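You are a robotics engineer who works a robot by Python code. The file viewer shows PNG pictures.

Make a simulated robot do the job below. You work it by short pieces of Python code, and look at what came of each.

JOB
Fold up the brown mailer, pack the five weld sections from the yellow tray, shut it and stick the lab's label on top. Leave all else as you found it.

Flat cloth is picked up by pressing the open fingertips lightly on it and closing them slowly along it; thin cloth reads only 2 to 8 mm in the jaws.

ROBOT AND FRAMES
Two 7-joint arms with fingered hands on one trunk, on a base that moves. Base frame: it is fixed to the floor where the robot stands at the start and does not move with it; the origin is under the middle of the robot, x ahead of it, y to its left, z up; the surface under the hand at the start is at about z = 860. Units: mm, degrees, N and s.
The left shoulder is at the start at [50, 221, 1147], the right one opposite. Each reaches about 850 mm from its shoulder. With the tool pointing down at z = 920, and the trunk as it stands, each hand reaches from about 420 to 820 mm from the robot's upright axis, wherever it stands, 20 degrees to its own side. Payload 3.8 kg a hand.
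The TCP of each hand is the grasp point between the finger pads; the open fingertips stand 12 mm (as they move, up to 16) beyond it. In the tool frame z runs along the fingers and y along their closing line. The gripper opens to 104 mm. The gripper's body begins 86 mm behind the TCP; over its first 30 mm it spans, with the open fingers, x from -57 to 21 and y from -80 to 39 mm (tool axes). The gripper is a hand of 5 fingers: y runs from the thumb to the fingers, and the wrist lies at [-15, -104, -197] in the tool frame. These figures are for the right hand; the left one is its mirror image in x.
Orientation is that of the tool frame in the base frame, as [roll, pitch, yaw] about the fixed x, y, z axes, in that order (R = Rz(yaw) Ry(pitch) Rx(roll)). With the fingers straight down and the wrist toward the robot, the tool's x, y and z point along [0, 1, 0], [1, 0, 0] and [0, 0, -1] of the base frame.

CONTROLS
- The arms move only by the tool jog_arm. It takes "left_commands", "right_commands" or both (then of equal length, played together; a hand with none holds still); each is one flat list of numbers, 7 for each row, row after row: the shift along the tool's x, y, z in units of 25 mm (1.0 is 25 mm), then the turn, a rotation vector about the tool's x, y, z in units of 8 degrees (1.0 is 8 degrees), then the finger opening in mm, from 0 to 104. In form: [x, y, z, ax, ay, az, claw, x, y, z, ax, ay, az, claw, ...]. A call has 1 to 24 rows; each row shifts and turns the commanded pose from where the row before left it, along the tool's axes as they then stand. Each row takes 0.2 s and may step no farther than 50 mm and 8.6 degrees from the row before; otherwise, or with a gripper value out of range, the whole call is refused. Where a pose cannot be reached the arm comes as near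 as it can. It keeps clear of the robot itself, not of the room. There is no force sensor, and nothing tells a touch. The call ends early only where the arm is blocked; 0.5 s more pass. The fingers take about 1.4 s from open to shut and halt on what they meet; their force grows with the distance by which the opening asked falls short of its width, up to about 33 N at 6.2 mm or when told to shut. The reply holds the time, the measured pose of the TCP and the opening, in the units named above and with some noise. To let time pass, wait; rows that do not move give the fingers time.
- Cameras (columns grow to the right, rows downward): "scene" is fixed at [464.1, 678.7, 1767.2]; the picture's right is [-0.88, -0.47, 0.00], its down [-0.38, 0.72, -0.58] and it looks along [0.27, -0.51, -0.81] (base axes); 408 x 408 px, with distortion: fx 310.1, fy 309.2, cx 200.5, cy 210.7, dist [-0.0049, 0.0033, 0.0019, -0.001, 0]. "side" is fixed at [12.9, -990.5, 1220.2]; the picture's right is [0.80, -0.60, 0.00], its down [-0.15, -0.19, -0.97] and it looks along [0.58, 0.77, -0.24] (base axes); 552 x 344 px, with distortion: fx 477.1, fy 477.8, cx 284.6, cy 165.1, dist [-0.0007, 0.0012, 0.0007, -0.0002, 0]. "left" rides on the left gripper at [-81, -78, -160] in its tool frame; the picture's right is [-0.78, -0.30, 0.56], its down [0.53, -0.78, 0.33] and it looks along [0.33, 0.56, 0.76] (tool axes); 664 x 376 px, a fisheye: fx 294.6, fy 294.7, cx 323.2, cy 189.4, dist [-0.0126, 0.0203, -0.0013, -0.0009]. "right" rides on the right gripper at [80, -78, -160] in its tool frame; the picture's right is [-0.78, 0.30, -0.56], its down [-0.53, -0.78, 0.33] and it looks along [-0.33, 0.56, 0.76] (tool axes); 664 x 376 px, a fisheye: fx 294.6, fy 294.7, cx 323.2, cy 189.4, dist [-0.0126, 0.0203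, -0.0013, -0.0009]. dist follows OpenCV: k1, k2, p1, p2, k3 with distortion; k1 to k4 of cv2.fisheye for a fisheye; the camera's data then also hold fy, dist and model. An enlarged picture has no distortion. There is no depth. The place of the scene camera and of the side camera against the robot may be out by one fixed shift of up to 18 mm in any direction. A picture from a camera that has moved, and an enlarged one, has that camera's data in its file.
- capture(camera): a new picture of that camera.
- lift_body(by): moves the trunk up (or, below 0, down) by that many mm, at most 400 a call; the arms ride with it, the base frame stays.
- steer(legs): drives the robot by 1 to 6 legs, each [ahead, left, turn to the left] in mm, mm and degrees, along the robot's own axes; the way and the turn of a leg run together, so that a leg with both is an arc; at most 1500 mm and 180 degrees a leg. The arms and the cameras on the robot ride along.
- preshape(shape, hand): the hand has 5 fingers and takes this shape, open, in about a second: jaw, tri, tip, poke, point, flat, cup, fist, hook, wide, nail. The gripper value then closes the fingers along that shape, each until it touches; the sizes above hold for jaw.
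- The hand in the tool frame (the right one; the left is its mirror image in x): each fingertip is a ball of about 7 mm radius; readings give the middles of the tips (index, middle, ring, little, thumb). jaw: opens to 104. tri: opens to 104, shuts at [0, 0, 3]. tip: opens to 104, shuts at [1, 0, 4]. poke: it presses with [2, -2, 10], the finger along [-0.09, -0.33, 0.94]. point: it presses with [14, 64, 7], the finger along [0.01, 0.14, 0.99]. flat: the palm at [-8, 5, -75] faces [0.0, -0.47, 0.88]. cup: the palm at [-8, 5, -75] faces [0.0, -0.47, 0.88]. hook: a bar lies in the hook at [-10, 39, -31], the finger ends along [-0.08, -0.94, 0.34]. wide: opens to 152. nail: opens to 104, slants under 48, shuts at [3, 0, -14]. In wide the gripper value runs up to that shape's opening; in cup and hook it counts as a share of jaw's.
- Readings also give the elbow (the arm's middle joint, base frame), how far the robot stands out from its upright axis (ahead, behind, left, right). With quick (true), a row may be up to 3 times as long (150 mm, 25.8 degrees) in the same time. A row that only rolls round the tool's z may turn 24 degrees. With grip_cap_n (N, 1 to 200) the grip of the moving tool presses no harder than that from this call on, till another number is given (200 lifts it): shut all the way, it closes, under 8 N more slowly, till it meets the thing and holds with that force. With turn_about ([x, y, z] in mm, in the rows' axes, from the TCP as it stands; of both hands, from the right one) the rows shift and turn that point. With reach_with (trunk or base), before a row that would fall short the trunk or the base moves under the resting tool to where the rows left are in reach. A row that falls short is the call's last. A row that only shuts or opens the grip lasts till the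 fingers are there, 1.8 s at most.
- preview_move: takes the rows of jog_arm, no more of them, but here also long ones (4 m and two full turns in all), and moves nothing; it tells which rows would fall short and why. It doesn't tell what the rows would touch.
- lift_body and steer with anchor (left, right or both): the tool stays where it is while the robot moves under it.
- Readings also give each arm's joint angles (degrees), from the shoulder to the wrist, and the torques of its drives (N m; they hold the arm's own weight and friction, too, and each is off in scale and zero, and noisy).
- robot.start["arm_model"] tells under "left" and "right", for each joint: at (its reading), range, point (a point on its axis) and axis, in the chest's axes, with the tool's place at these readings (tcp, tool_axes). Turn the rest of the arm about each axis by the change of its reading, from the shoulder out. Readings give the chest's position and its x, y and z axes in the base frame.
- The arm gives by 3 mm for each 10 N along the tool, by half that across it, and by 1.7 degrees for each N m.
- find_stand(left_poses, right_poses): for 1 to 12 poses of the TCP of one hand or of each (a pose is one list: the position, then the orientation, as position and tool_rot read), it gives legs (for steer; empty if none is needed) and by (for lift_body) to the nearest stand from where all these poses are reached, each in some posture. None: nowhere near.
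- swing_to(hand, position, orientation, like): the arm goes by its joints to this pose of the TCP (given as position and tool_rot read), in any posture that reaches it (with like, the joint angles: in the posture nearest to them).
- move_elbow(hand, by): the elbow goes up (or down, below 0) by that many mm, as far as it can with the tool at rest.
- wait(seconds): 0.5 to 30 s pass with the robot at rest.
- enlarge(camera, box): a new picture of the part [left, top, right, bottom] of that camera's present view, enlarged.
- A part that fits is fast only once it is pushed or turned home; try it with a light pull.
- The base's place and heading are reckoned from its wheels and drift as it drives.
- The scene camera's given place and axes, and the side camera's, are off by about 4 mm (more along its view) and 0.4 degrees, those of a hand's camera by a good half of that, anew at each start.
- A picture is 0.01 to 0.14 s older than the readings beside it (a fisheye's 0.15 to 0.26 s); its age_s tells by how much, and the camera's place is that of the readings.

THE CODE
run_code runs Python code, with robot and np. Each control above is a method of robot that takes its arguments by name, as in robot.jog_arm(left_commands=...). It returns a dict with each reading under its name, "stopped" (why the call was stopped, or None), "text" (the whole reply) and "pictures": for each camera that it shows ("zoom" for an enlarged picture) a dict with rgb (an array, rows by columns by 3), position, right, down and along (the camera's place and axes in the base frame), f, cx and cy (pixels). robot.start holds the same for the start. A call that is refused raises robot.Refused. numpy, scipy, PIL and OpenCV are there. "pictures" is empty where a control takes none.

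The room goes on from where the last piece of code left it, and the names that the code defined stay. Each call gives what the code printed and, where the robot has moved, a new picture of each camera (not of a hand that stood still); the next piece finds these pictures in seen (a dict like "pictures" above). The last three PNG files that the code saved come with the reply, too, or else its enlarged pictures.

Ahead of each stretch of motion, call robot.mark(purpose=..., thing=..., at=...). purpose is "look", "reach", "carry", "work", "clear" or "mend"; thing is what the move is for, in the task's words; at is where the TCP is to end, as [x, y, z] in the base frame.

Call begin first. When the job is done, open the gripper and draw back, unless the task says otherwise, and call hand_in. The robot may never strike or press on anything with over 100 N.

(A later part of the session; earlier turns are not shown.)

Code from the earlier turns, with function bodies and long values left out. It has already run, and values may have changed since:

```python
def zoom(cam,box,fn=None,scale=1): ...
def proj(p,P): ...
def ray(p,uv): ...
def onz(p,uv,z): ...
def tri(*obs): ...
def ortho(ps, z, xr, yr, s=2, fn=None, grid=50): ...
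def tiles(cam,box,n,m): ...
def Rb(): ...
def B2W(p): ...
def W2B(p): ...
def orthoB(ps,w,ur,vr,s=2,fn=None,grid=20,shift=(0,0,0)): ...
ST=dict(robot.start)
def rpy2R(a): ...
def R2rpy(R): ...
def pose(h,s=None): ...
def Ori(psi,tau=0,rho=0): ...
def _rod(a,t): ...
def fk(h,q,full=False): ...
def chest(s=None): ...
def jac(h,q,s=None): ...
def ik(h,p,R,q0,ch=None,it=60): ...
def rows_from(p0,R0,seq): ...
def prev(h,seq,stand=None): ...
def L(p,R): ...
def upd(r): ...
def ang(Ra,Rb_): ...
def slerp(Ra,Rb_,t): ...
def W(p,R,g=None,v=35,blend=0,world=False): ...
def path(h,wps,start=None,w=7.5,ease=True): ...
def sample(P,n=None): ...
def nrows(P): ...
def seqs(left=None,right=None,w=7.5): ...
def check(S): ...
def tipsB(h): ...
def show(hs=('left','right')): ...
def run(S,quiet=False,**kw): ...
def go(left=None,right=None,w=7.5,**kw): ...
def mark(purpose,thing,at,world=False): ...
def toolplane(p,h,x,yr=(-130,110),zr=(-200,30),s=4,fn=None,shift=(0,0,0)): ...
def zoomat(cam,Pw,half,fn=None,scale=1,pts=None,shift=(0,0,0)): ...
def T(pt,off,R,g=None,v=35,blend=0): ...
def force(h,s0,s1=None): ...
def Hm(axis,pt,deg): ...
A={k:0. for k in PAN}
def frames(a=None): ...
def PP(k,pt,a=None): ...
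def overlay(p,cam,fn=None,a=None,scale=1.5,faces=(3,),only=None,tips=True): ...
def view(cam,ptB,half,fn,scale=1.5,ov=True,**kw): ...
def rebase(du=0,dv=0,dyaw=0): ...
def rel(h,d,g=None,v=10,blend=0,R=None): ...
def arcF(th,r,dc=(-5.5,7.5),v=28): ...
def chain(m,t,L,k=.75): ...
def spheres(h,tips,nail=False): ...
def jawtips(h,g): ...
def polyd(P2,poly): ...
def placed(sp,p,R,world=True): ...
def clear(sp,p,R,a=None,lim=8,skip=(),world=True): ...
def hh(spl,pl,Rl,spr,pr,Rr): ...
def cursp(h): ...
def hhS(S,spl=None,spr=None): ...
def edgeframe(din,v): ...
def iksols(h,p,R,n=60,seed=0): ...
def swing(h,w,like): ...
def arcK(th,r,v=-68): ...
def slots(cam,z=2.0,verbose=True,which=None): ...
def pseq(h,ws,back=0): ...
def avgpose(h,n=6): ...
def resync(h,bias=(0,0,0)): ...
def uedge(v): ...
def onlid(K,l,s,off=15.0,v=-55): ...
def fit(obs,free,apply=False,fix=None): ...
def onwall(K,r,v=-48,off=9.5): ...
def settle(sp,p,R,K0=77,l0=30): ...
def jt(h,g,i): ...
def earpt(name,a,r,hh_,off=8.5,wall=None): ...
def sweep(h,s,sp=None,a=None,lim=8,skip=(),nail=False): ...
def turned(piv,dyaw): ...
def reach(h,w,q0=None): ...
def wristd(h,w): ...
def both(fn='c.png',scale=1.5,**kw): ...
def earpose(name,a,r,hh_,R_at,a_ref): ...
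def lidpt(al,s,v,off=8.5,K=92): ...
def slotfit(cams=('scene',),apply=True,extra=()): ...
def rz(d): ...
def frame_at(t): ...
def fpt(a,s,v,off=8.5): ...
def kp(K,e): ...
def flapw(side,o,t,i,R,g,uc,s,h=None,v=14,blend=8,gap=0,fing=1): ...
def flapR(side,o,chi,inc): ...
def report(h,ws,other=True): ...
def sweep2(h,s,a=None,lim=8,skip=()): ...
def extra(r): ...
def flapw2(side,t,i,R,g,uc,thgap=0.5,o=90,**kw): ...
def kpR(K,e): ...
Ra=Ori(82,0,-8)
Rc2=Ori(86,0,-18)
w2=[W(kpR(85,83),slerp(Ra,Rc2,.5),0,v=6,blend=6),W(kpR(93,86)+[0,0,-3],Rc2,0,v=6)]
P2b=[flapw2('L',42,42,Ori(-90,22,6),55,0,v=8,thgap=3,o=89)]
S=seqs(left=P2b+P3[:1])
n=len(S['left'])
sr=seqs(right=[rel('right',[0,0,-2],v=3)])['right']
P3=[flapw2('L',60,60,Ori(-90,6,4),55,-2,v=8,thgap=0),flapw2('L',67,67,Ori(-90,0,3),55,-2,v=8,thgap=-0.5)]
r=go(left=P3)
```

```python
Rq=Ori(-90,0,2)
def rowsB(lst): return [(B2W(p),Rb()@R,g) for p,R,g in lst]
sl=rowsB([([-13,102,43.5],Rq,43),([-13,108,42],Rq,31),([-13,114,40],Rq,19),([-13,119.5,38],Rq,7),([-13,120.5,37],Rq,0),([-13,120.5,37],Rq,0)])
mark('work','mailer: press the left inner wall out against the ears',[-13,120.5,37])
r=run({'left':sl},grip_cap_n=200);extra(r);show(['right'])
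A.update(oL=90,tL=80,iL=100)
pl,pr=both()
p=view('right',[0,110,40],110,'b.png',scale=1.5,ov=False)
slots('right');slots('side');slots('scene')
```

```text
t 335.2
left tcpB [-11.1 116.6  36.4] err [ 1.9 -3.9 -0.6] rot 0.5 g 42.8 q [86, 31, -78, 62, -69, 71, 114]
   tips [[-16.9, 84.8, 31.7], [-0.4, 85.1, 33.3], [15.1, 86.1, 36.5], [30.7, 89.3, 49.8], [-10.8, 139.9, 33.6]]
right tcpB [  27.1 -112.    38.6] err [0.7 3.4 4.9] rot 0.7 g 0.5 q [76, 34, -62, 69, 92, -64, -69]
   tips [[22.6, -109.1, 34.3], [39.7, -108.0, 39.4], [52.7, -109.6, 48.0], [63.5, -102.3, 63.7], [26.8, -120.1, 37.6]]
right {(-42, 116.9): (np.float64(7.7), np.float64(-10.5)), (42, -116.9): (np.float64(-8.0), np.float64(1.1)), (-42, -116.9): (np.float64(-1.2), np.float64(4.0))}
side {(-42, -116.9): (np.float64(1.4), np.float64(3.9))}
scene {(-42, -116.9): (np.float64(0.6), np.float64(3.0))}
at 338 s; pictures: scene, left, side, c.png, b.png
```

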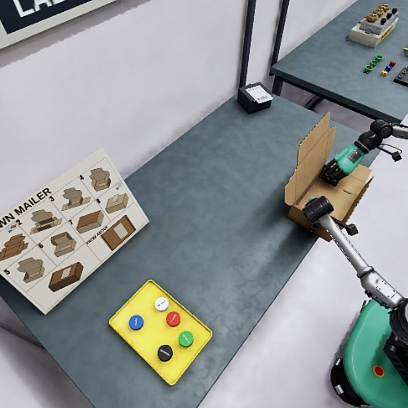

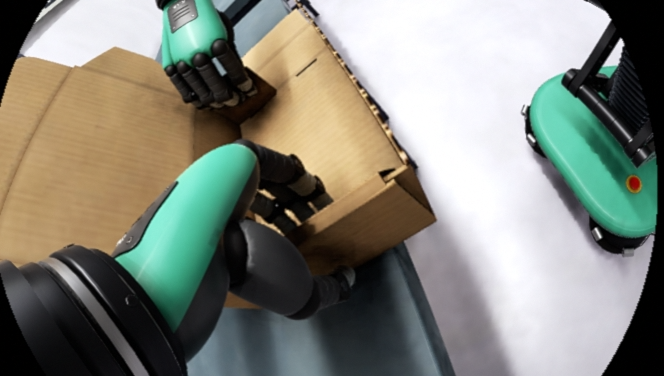

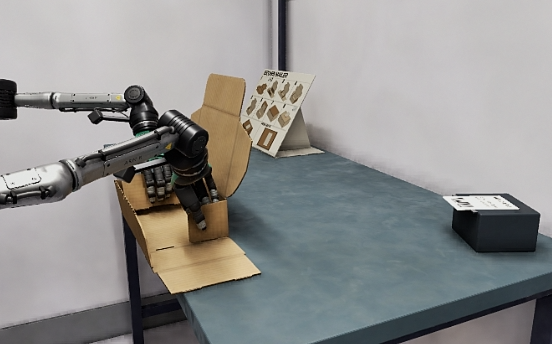

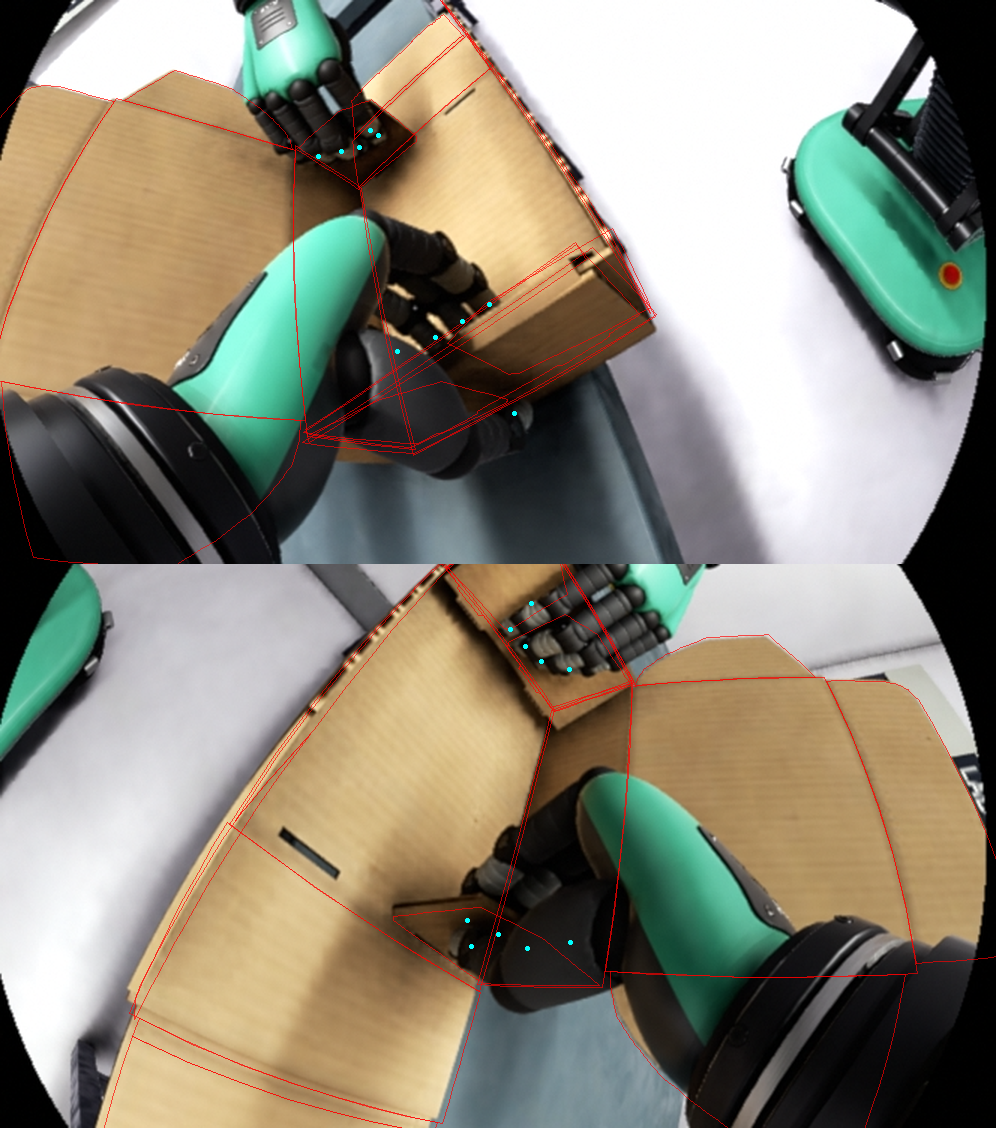

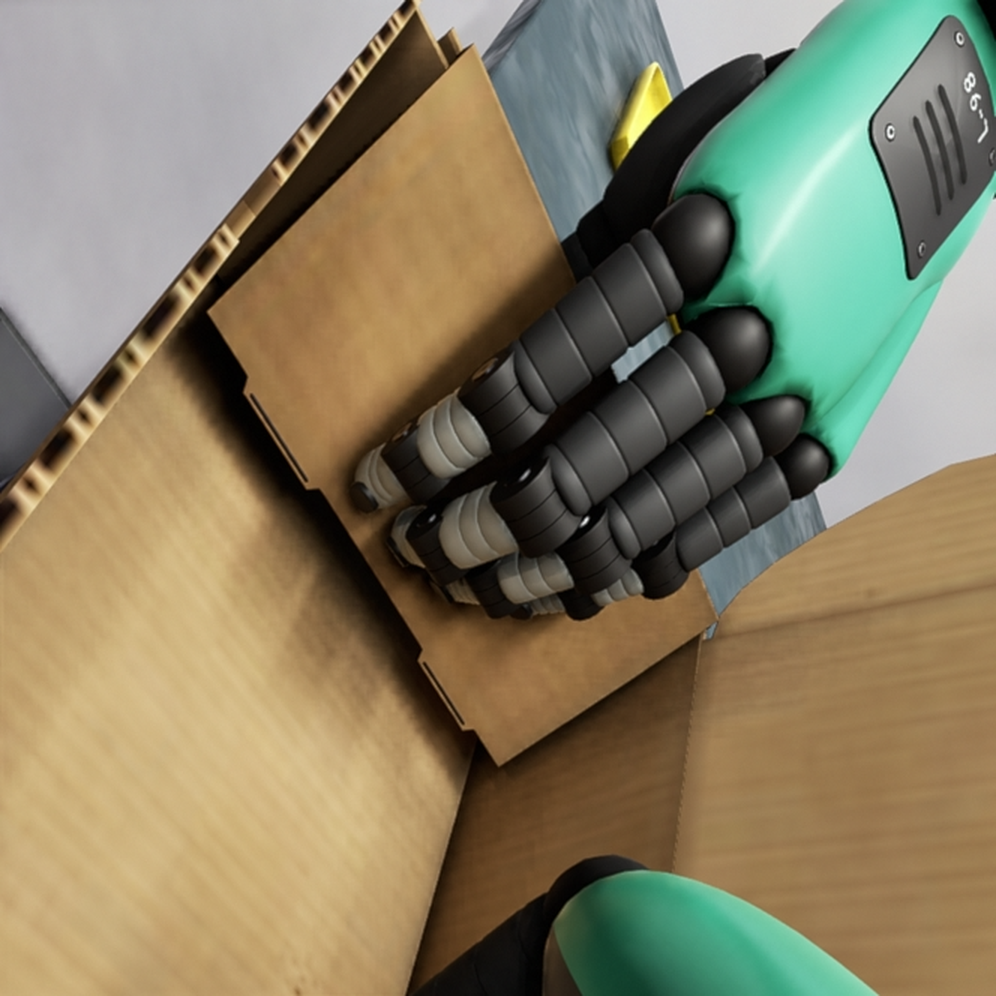

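```python
r=upd(robot.wait(seconds=0.5));extra(r);show();print(ST['left_fingertips'])
pl,pr=both();pc=view('scene',[0,60,40],60,'a.png',scale=2,ov=False)
p=view('left',[-70,120,70],70,'b.png',scale=1.5,ov=False)
```

```text
left tcpB [-11.1 116.9  36.2] err [ 1.9 -3.6 -0.8] rot 0.5 g 42.8 q [86, 31, -78, 62, -69, 71, 114]
   tips [[-17.0, 85.1, 31.5], [-0.4, 85.4, 33.1], [15.1, 86.4, 36.3], [30.7, 89.6, 49.6], [-10.9, 140.2, 33.4]]
right tcpB [  26.7 -112.    38.3] err [0.3 3.4 4.6] rot 0.5 g 0.7 q [76, 34, -62, 69, 92, -64, -69]
   tips [[22.8, -109.2, 34.6], [39.3, -108.0, 39.0], [51.8, -109.9, 48.7], [63.2, -102.3, 63.3], [26.4, -120.1, 37.3]]
[[-5.9, 31.8, 4.7], [10.7, 31.4, 3.7], [26.3, 30.4, 0.9], [42.3, 27.3, -11.9], [0.1, -23.3, 2.6]]
at 342 s; pictures: scene, side, c.png, a.png, b.png
```

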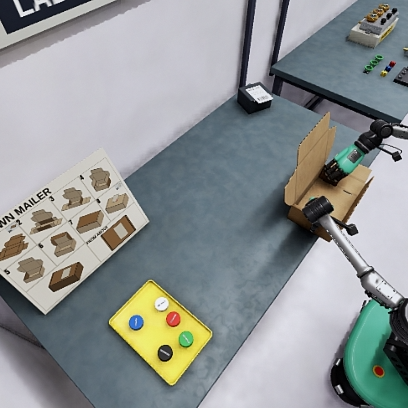

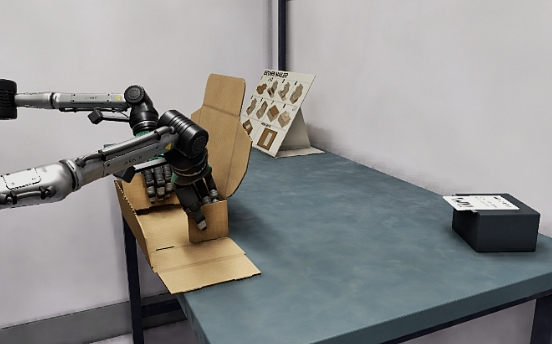

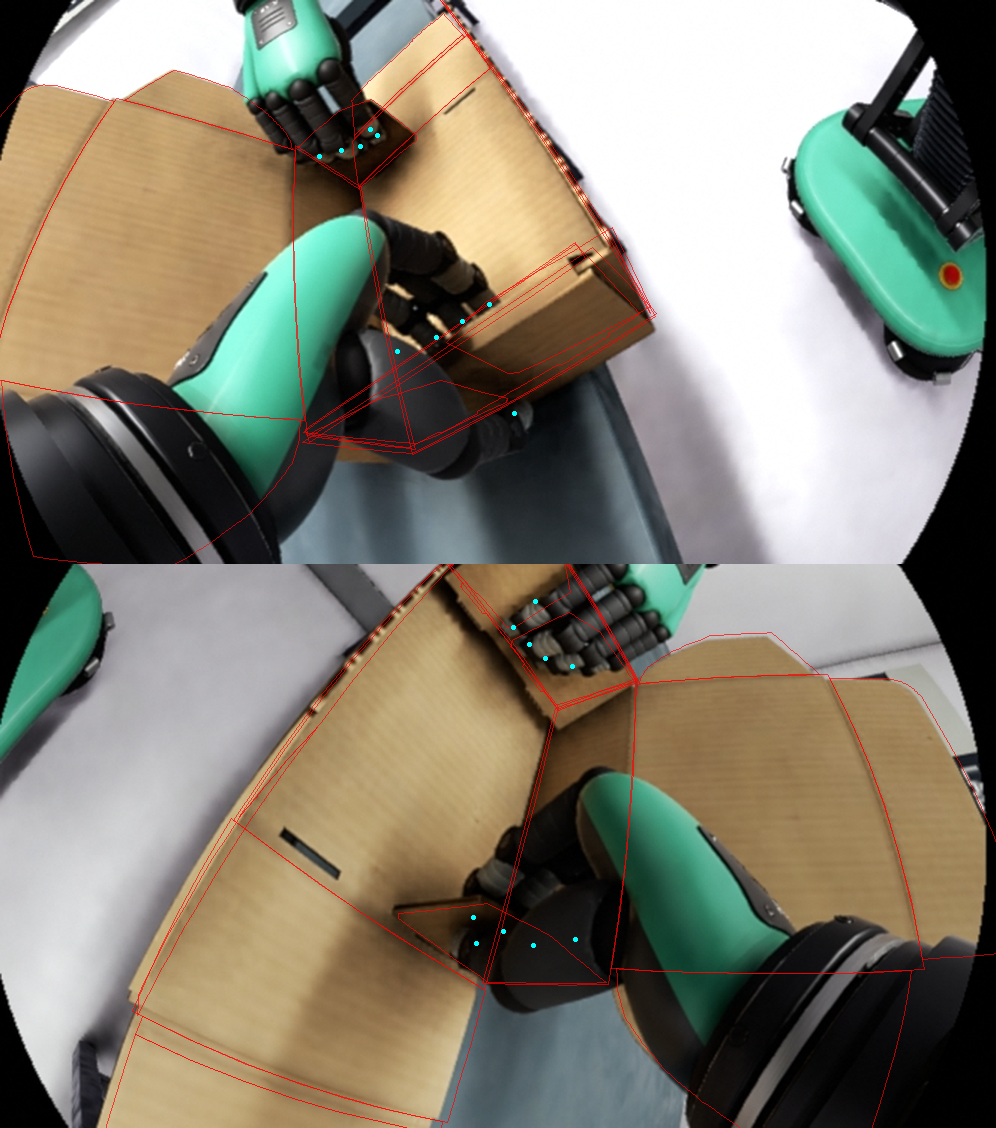

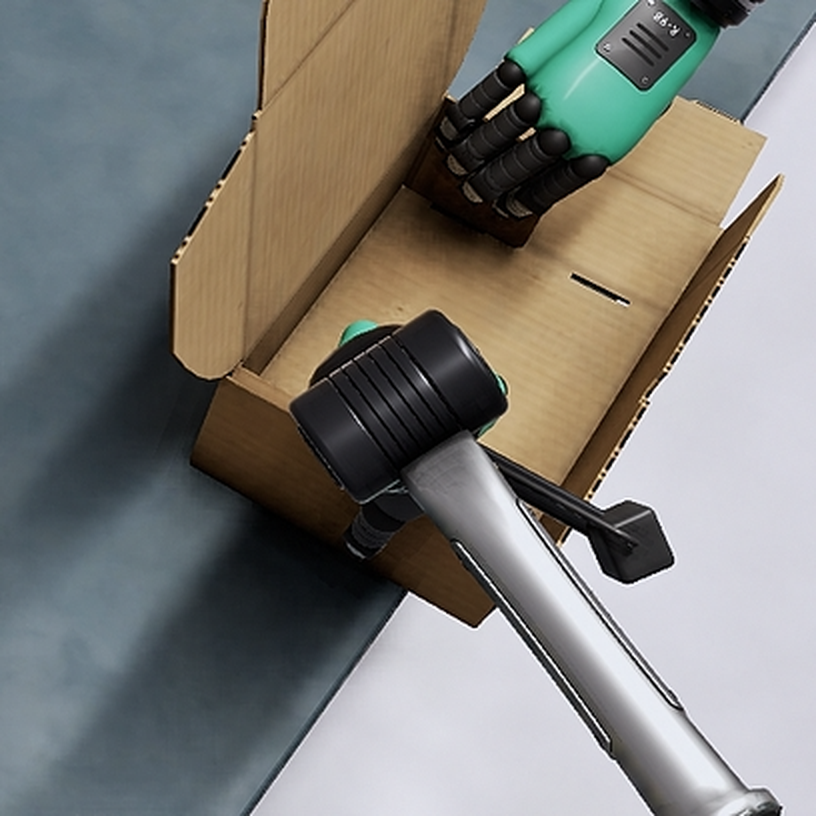

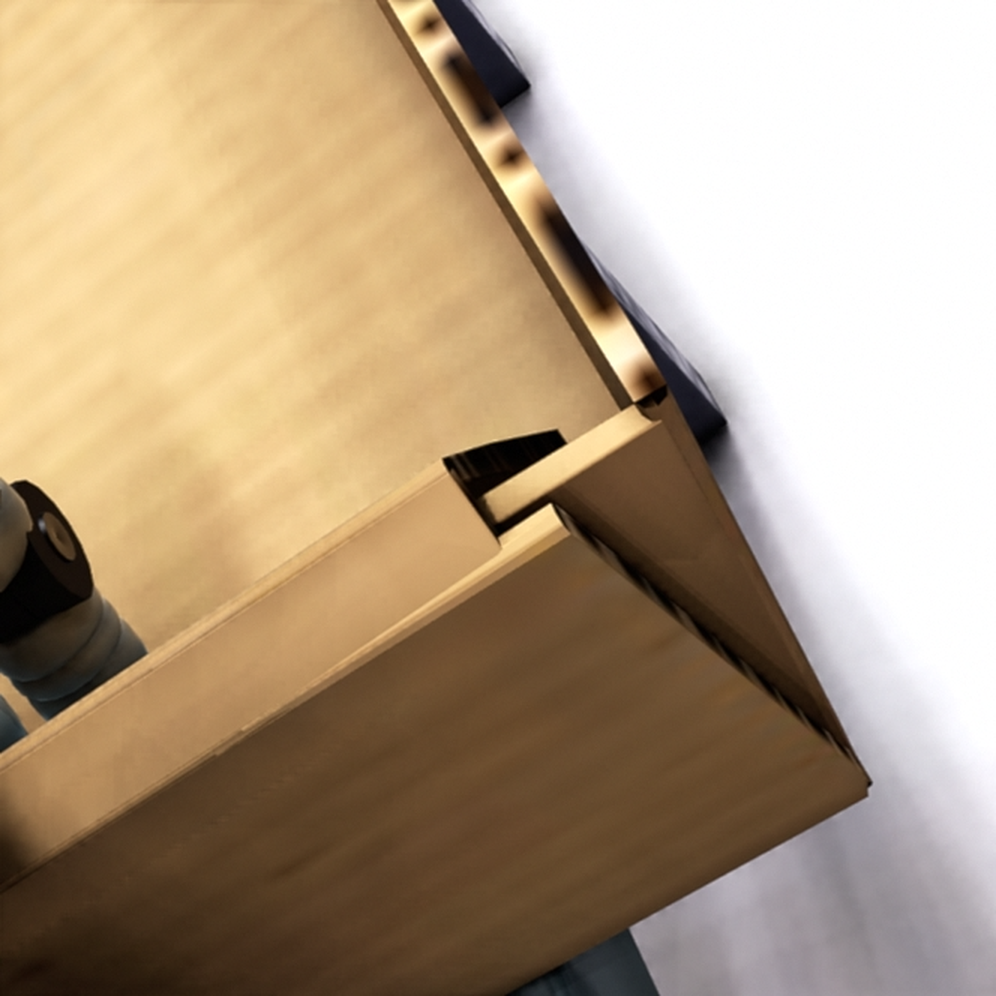

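```python
sl=rowsB([([-13,117.5,37],Rq,48)])
r=run({'left':sl});extra(r)
sl=rowsB([([-13,119,36],Rq,30),([-13,122,35],Rq,10),([-13,124,35],Rq,0),([-13,124,35],Rq,0)])
r=run({'left':sl});extra(r);show(['right']);print(ST['left_fingertips'])
p=view('right',[0,110,40],110,'b.png',scale=1.5,ov=False)
slots('side');slots('scene')
```

```text
t 344.4
left tcpB [-10.9 116.1  36.2] err [ 2.1 -1.4 -0.8] rot 0.5 g 46.4 q [86, 31, -78, 61, -69, 71, 114]
   tips [[-16.8, 84.3, 31.5], [-0.2, 84.7, 33.0], [15.4, 85.4, 35.6], [31.1, 82.8, 50.3], [-10.7, 145.9, 33.1]]
t 345.7
left tcpB [-10.7 120.4  35.5] err [ 2.3 -3.6  0.5] rot 0.6 g 33.2 q [86, 31, -78, 61, -69, 71, 114]
   tips [[-17.1, 86.9, 31.4], [0.5, 85.8, 32.3], [16.6, 88.6, 36.3], [30.2, 96.5, 49.6], [-10.5, 134.6, 31.6]]
right tcpB [  26.6 -111.8   38.2] err [0.2 3.6 4.5] rot 0.6 g 0.7 q [76, 34, -62, 69, 92, -64, -69]
   tips [[23.2, -108.5, 34.9], [39.2, -107.8, 39.0], [51.7, -109.1, 48.3], [63.0, -102.1, 63.3], [25.9, -121.0, 37.4]]
[[-6.3, 33.5, 4.1], [11.3, 34.5, 3.8], [27.5, 31.6, 0.3], [41.5, 23.7, -12.6], [0.0, -14.2, 3.8]]
side {(-42, -116.9): (np.float64(1.4), np.float64(4.2))}
scene {(-42, -116.9): (np.float64(0.7), np.float64(3.2))}
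at 346 s; pictures: scene, left, side, b.png
```

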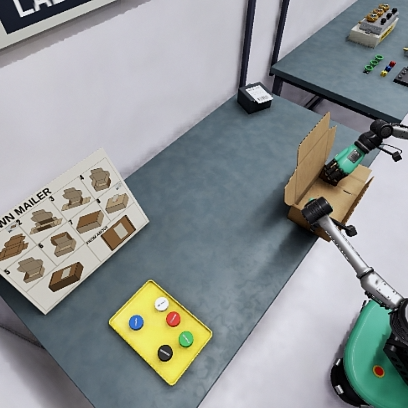

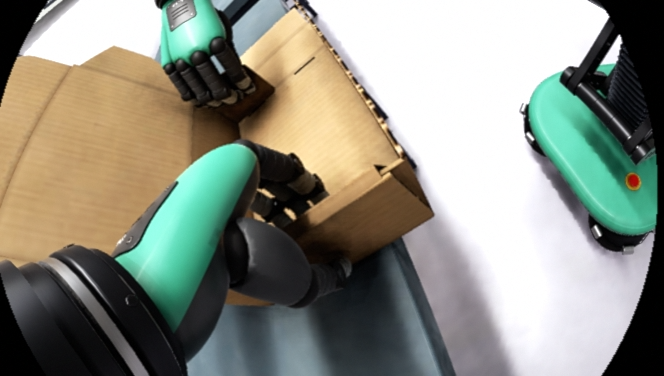

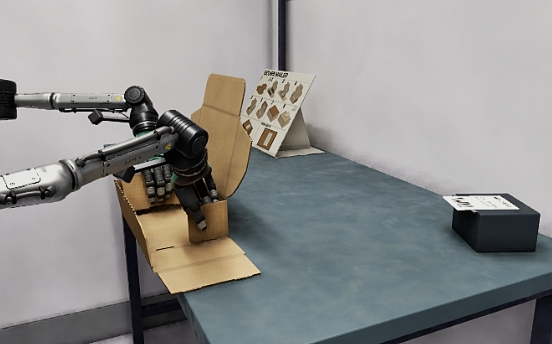

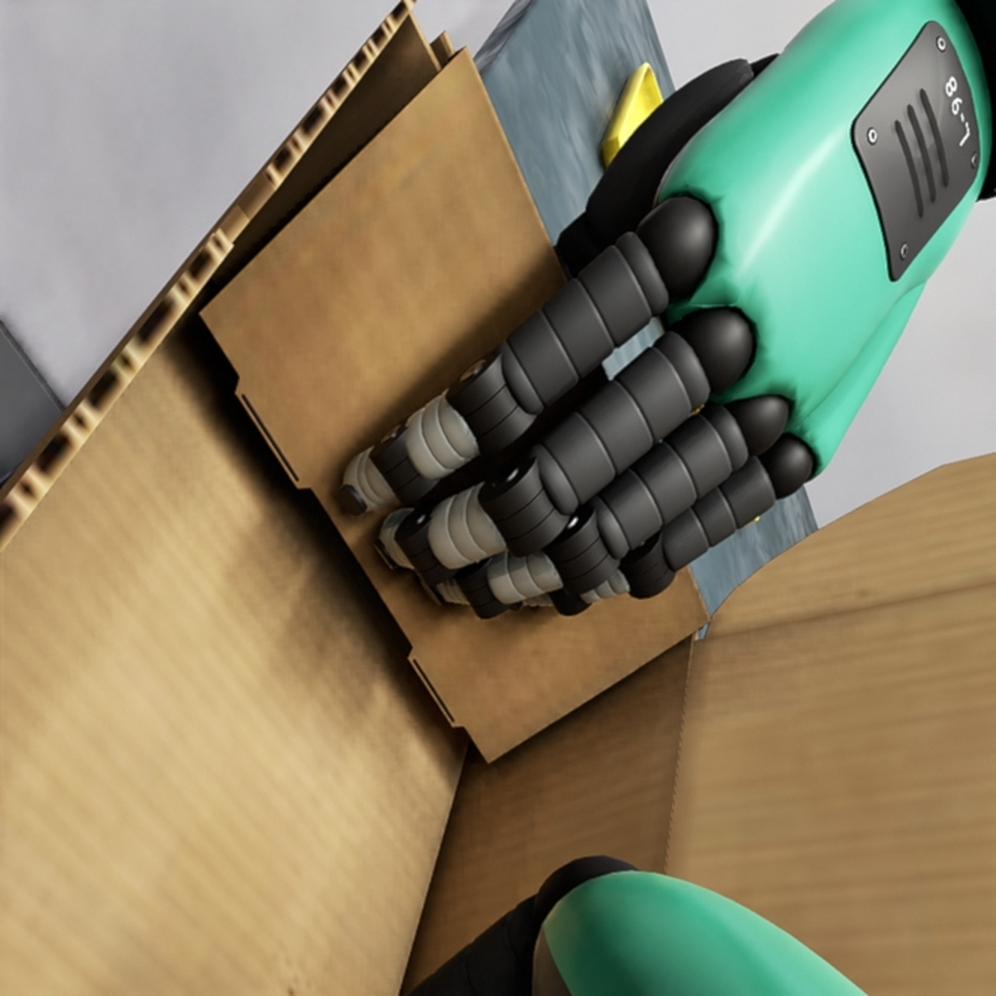

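```python
r=upd(robot.wait(seconds=1.5));extra(r);show();print(ST['left_fingertips']);print(ST['left_joint torques'],ST['right_joint torques'])
p=view('right',[0,110,40],110,'b.png',scale=1.5,ov=False)
p2=view('left',[-70,120,70],70,'a.png',scale=1.5,ov=False)
pl,pr=both()
```

```text
left tcpB [-10.7 122.6  33.2] err [ 2.3 -1.4 -1.8] rot 0.5 g 29.7 q [86, 31, -78, 61, -69, 72, 113]
   tips [[-17.6, 92.4, 29.0], [0.4, 92.9, 30.5], [16.0, 93.6, 34.0], [32.2, 94.6, 48.2], [-10.7, 131.2, 31.1]]
right tcpB [  26.8 -111.6   38.2] err [0.4 3.8 4.5] rot 0.6 g 0.7 q [76, 34, -62, 69, 92, -64, -69]
   tips [[22.2, -108.5, 34.6], [38.9, -109.4, 39.5], [51.2, -109.7, 50.1], [63.2, -101.9, 63.3], [26.1, -120.8, 37.4]]
[[-6.9, 30.2, 4.2], [11.1, 29.7, 3.2], [26.8, 29.0, 0.1], [43.4, 28.0, -13.6], [-0.1, -8.6, 2.1]]
[17.47, -2.12, 4.52, 1.41, 0.32, -0.56, 0.13] [13.07, 2.95, 4.75, 1.81, -0.3, 0.24, 0.04]
at 347 s; pictures: scene, left, side, b.png, a.png, c.png
```

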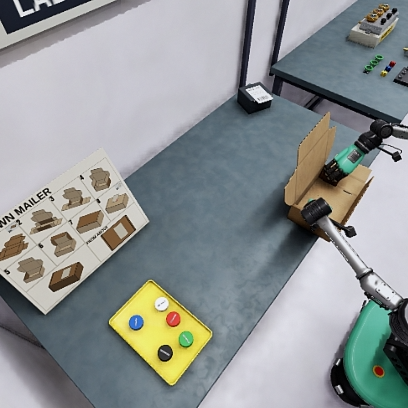

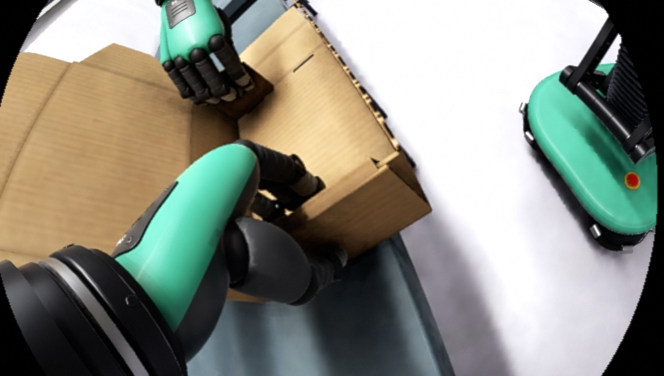

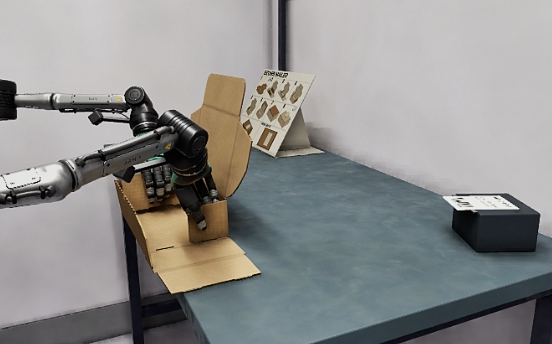

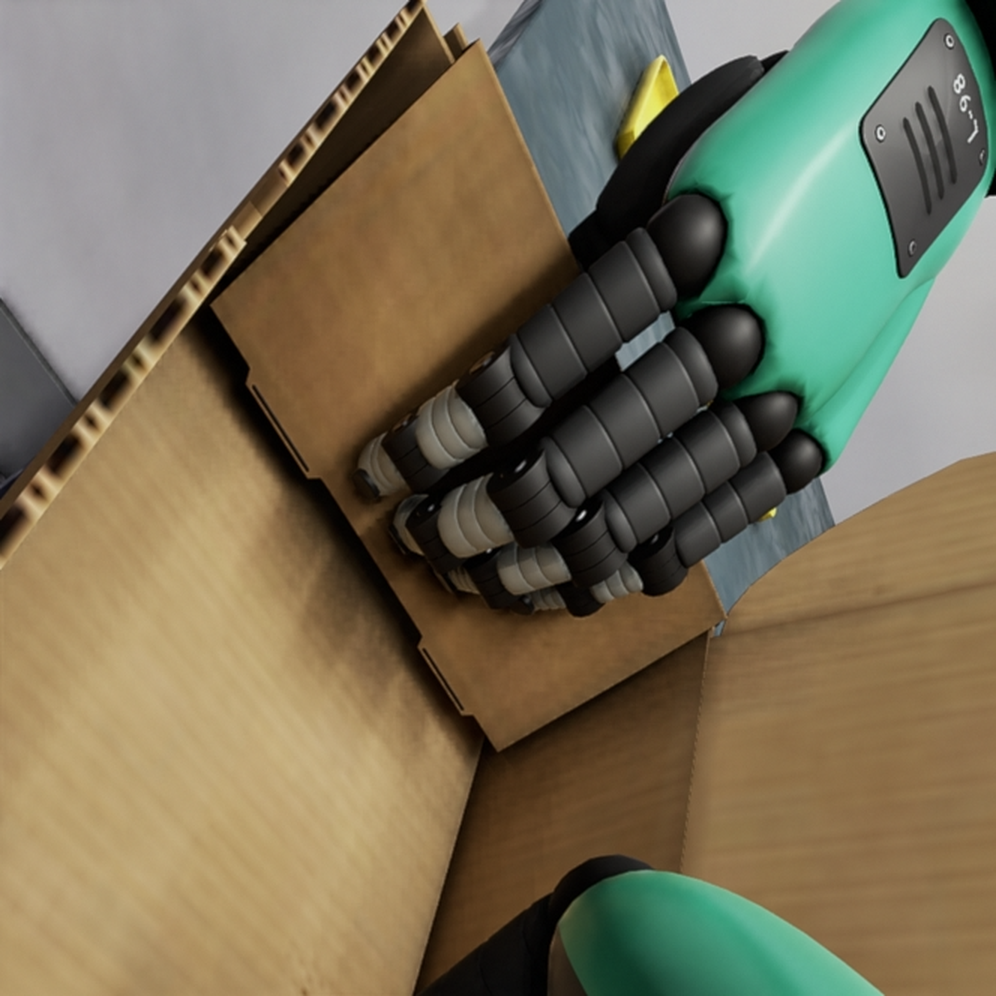

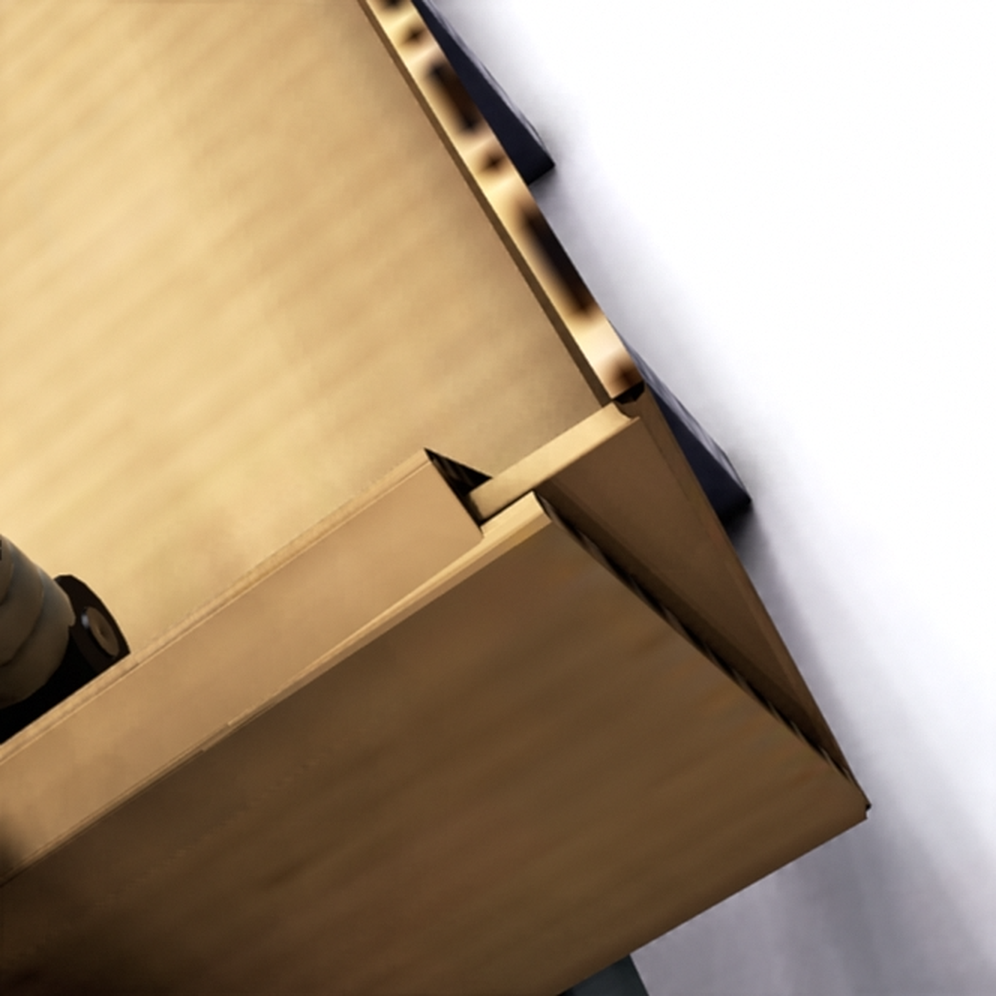

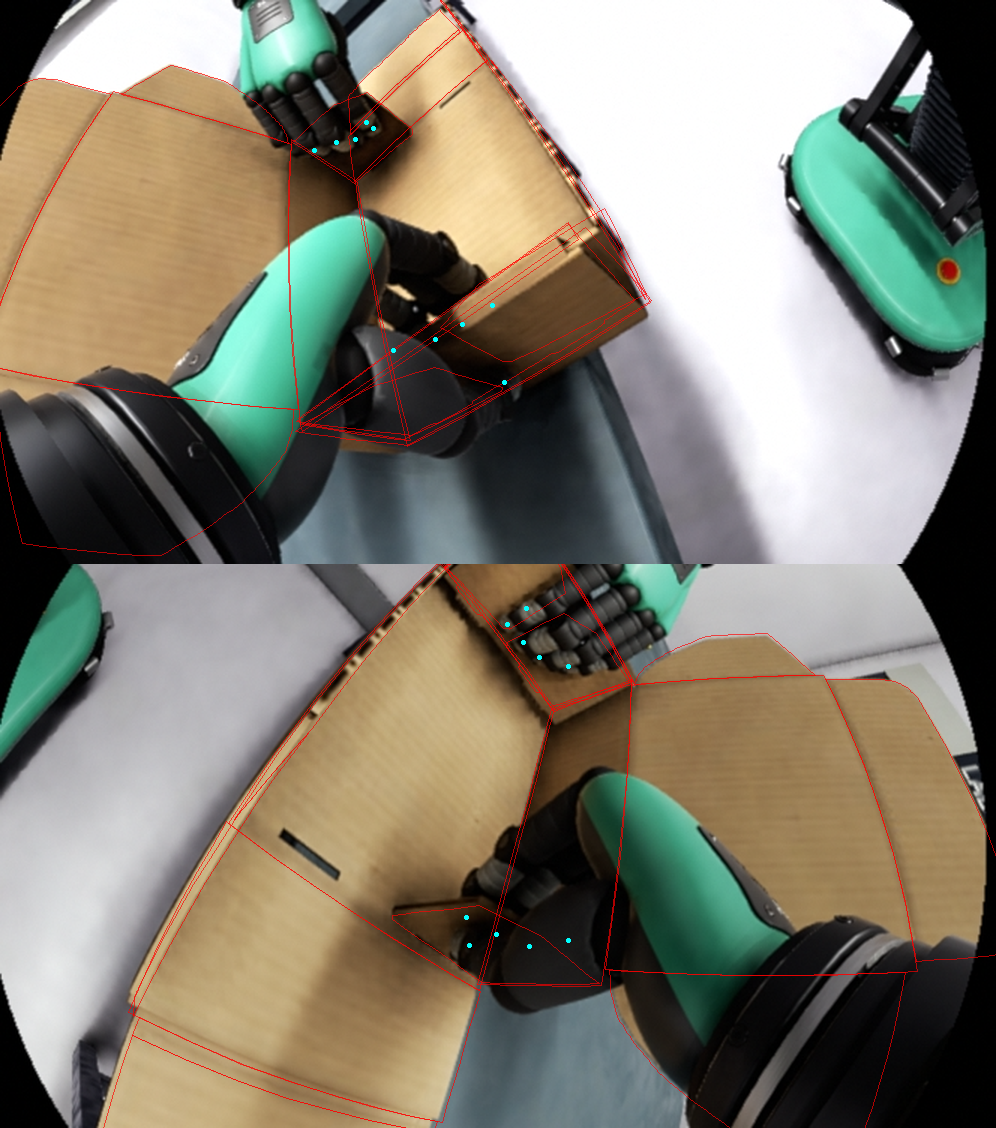

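```python
r=run({'left':rowsB([([-13,118.5,35],Rq,34),([-13,118.5,35],Rq,34)])});extra(r);print(ST['left_fingertips'])
r=run({'left':rowsB([([-13,118.5,35],Rq,0)])});extra(r);print(ST['left_fingertips'])
r=upd(robot.wait(seconds=1.0));extra(r);show();print(ST['left_fingertips'])
p=view('right',[0,110,40],110,'b.png',scale=1.5,ov=False)
```

```text
t 348.0
left tcpB [-10.8 119.1  34.4] err [ 2.2  0.6 -0.6] rot 0.3 g 37.1 q [86, 31, -78, 62, -70, 71, 114]
   tips [[-16.4, 86.9, 30.2], [0.5, 87.5, 31.3], [15.9, 88.7, 35.8], [31.1, 89.9, 49.2], [-11.0, 133.5, 32.2]]
[[-5.7, 32.2, 4.1], [11.3, 31.5, 3.6], [26.8, 30.3, -0.4], [42.4, 29.1, -13.3], [-0.3, -14.4, 2.1]]
t 348.9
left tcpB [-11.8 118.5  33.7] err [ 1.2  0.  -1.3] rot 0.4 g 27.7 q [86, 31, -78, 61, -70, 71, 114]
   tips [[-17.1, 93.7, 29.3], [-1.0, 92.5, 30.6], [16.4, 92.9, 35.0], [30.7, 92.8, 47.9], [-12.6, 125.0, 33.5]]
[[-5.3, 24.8, 4.3], [10.8, 26.0, 3.4], [28.3, 25.5, -0.5], [43.0, 25.6, -13.0], [-0.8, -6.5, 0.2]]
left tcpB [-11.8 118.4  33.7] err [ 1.2 -0.1 -1.3] rot 0.4 g 27.7 q [86, 31, -78, 61, -70, 71, 114]
   tips [[-17.0, 93.6, 29.3], [-1.0, 92.4, 30.6], [15.3, 93.3, 34.3], [30.8, 92.7, 47.9], [-12.6, 124.9, 33.5]]
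right tcpB [  26.6 -112.4   37.2] err [0.2 3.  3.5] rot 0.4 g 0.5 q [76, 34, -62, 69, 92, -64, -68]
   tips [[23.0, -108.2, 33.5], [39.1, -111.4, 38.3], [50.9, -113.6, 49.3], [63.1, -102.9, 62.2], [26.9, -121.3, 35.4]]
[[-5.3, 24.8, 4.3], [10.8, 26.0, 3.4], [27.2, 25.0, 0.2], [43.0, 25.6, -13.0], [-0.8, -6.5, 0.2]]
at 350 s; pictures: scene, left, side, b.png
```

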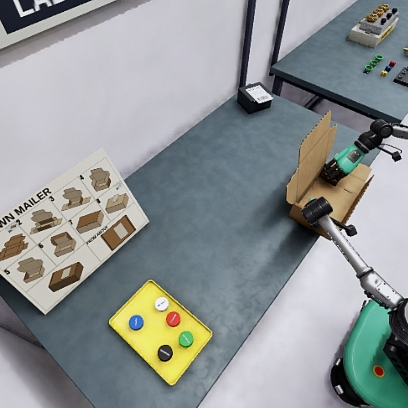

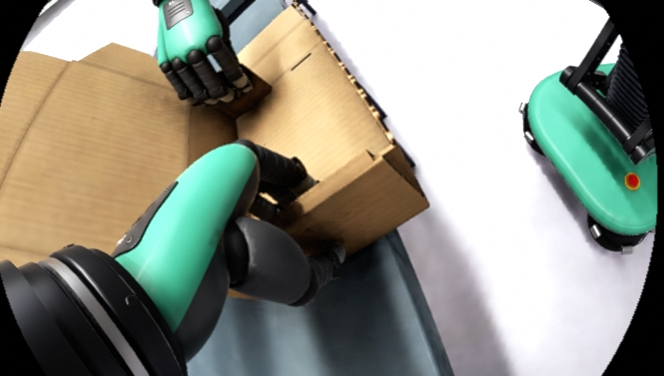

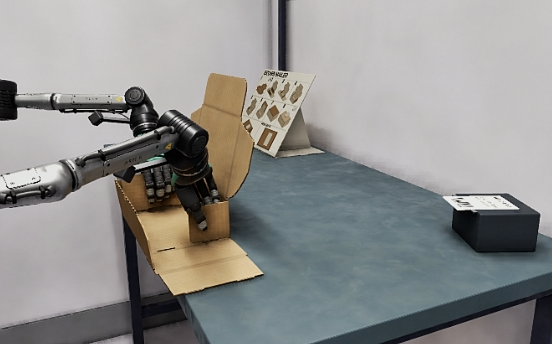

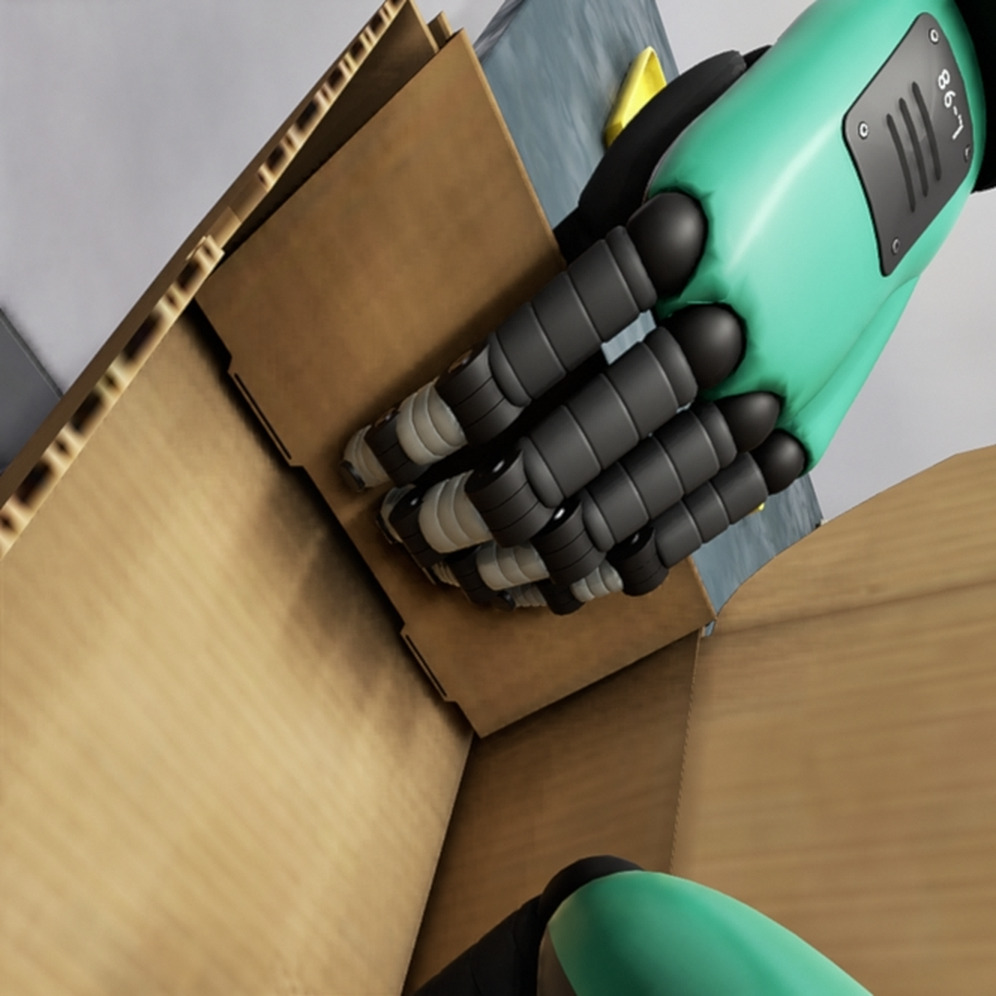

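```python
slots('side',which=[(-42,-116.9)]);slots('scene',which=[(-42,-116.9)]);slots('left',which=[(-42,-116.9)]);slots('right',which=[(-42,-116.9)])
pc=view('scene',[0,60,40],60,'a.png',scale=2,ov=False)
pl=view('left',[-50,120,40],130,'c.png',scale=1.5,ov=False)
overlay(pc,'scene','a.png',scale=2,faces=(0,),tips=True);overlay(pl,'left','c.png',scale=1.5,faces=(0,))
overlay(p,'right','b.png',scale=1.5,faces=(0,),only=['iL','tL','oL','base','K','F'])
```

```text
side {(-42, -116.9): (np.float64(1.9), np.float64(-2.4))}
scene {(-42, -116.9): (np.float64(0.7), np.float64(-3.5))}
left {(-42, -116.9): (np.float64(-0.3), np.float64(-4.4))}
right {(-42, -116.9): (np.float64(-0.9), np.float64(-3.7))}
at 350 s; pictures: a.png, c.png, b.png
```

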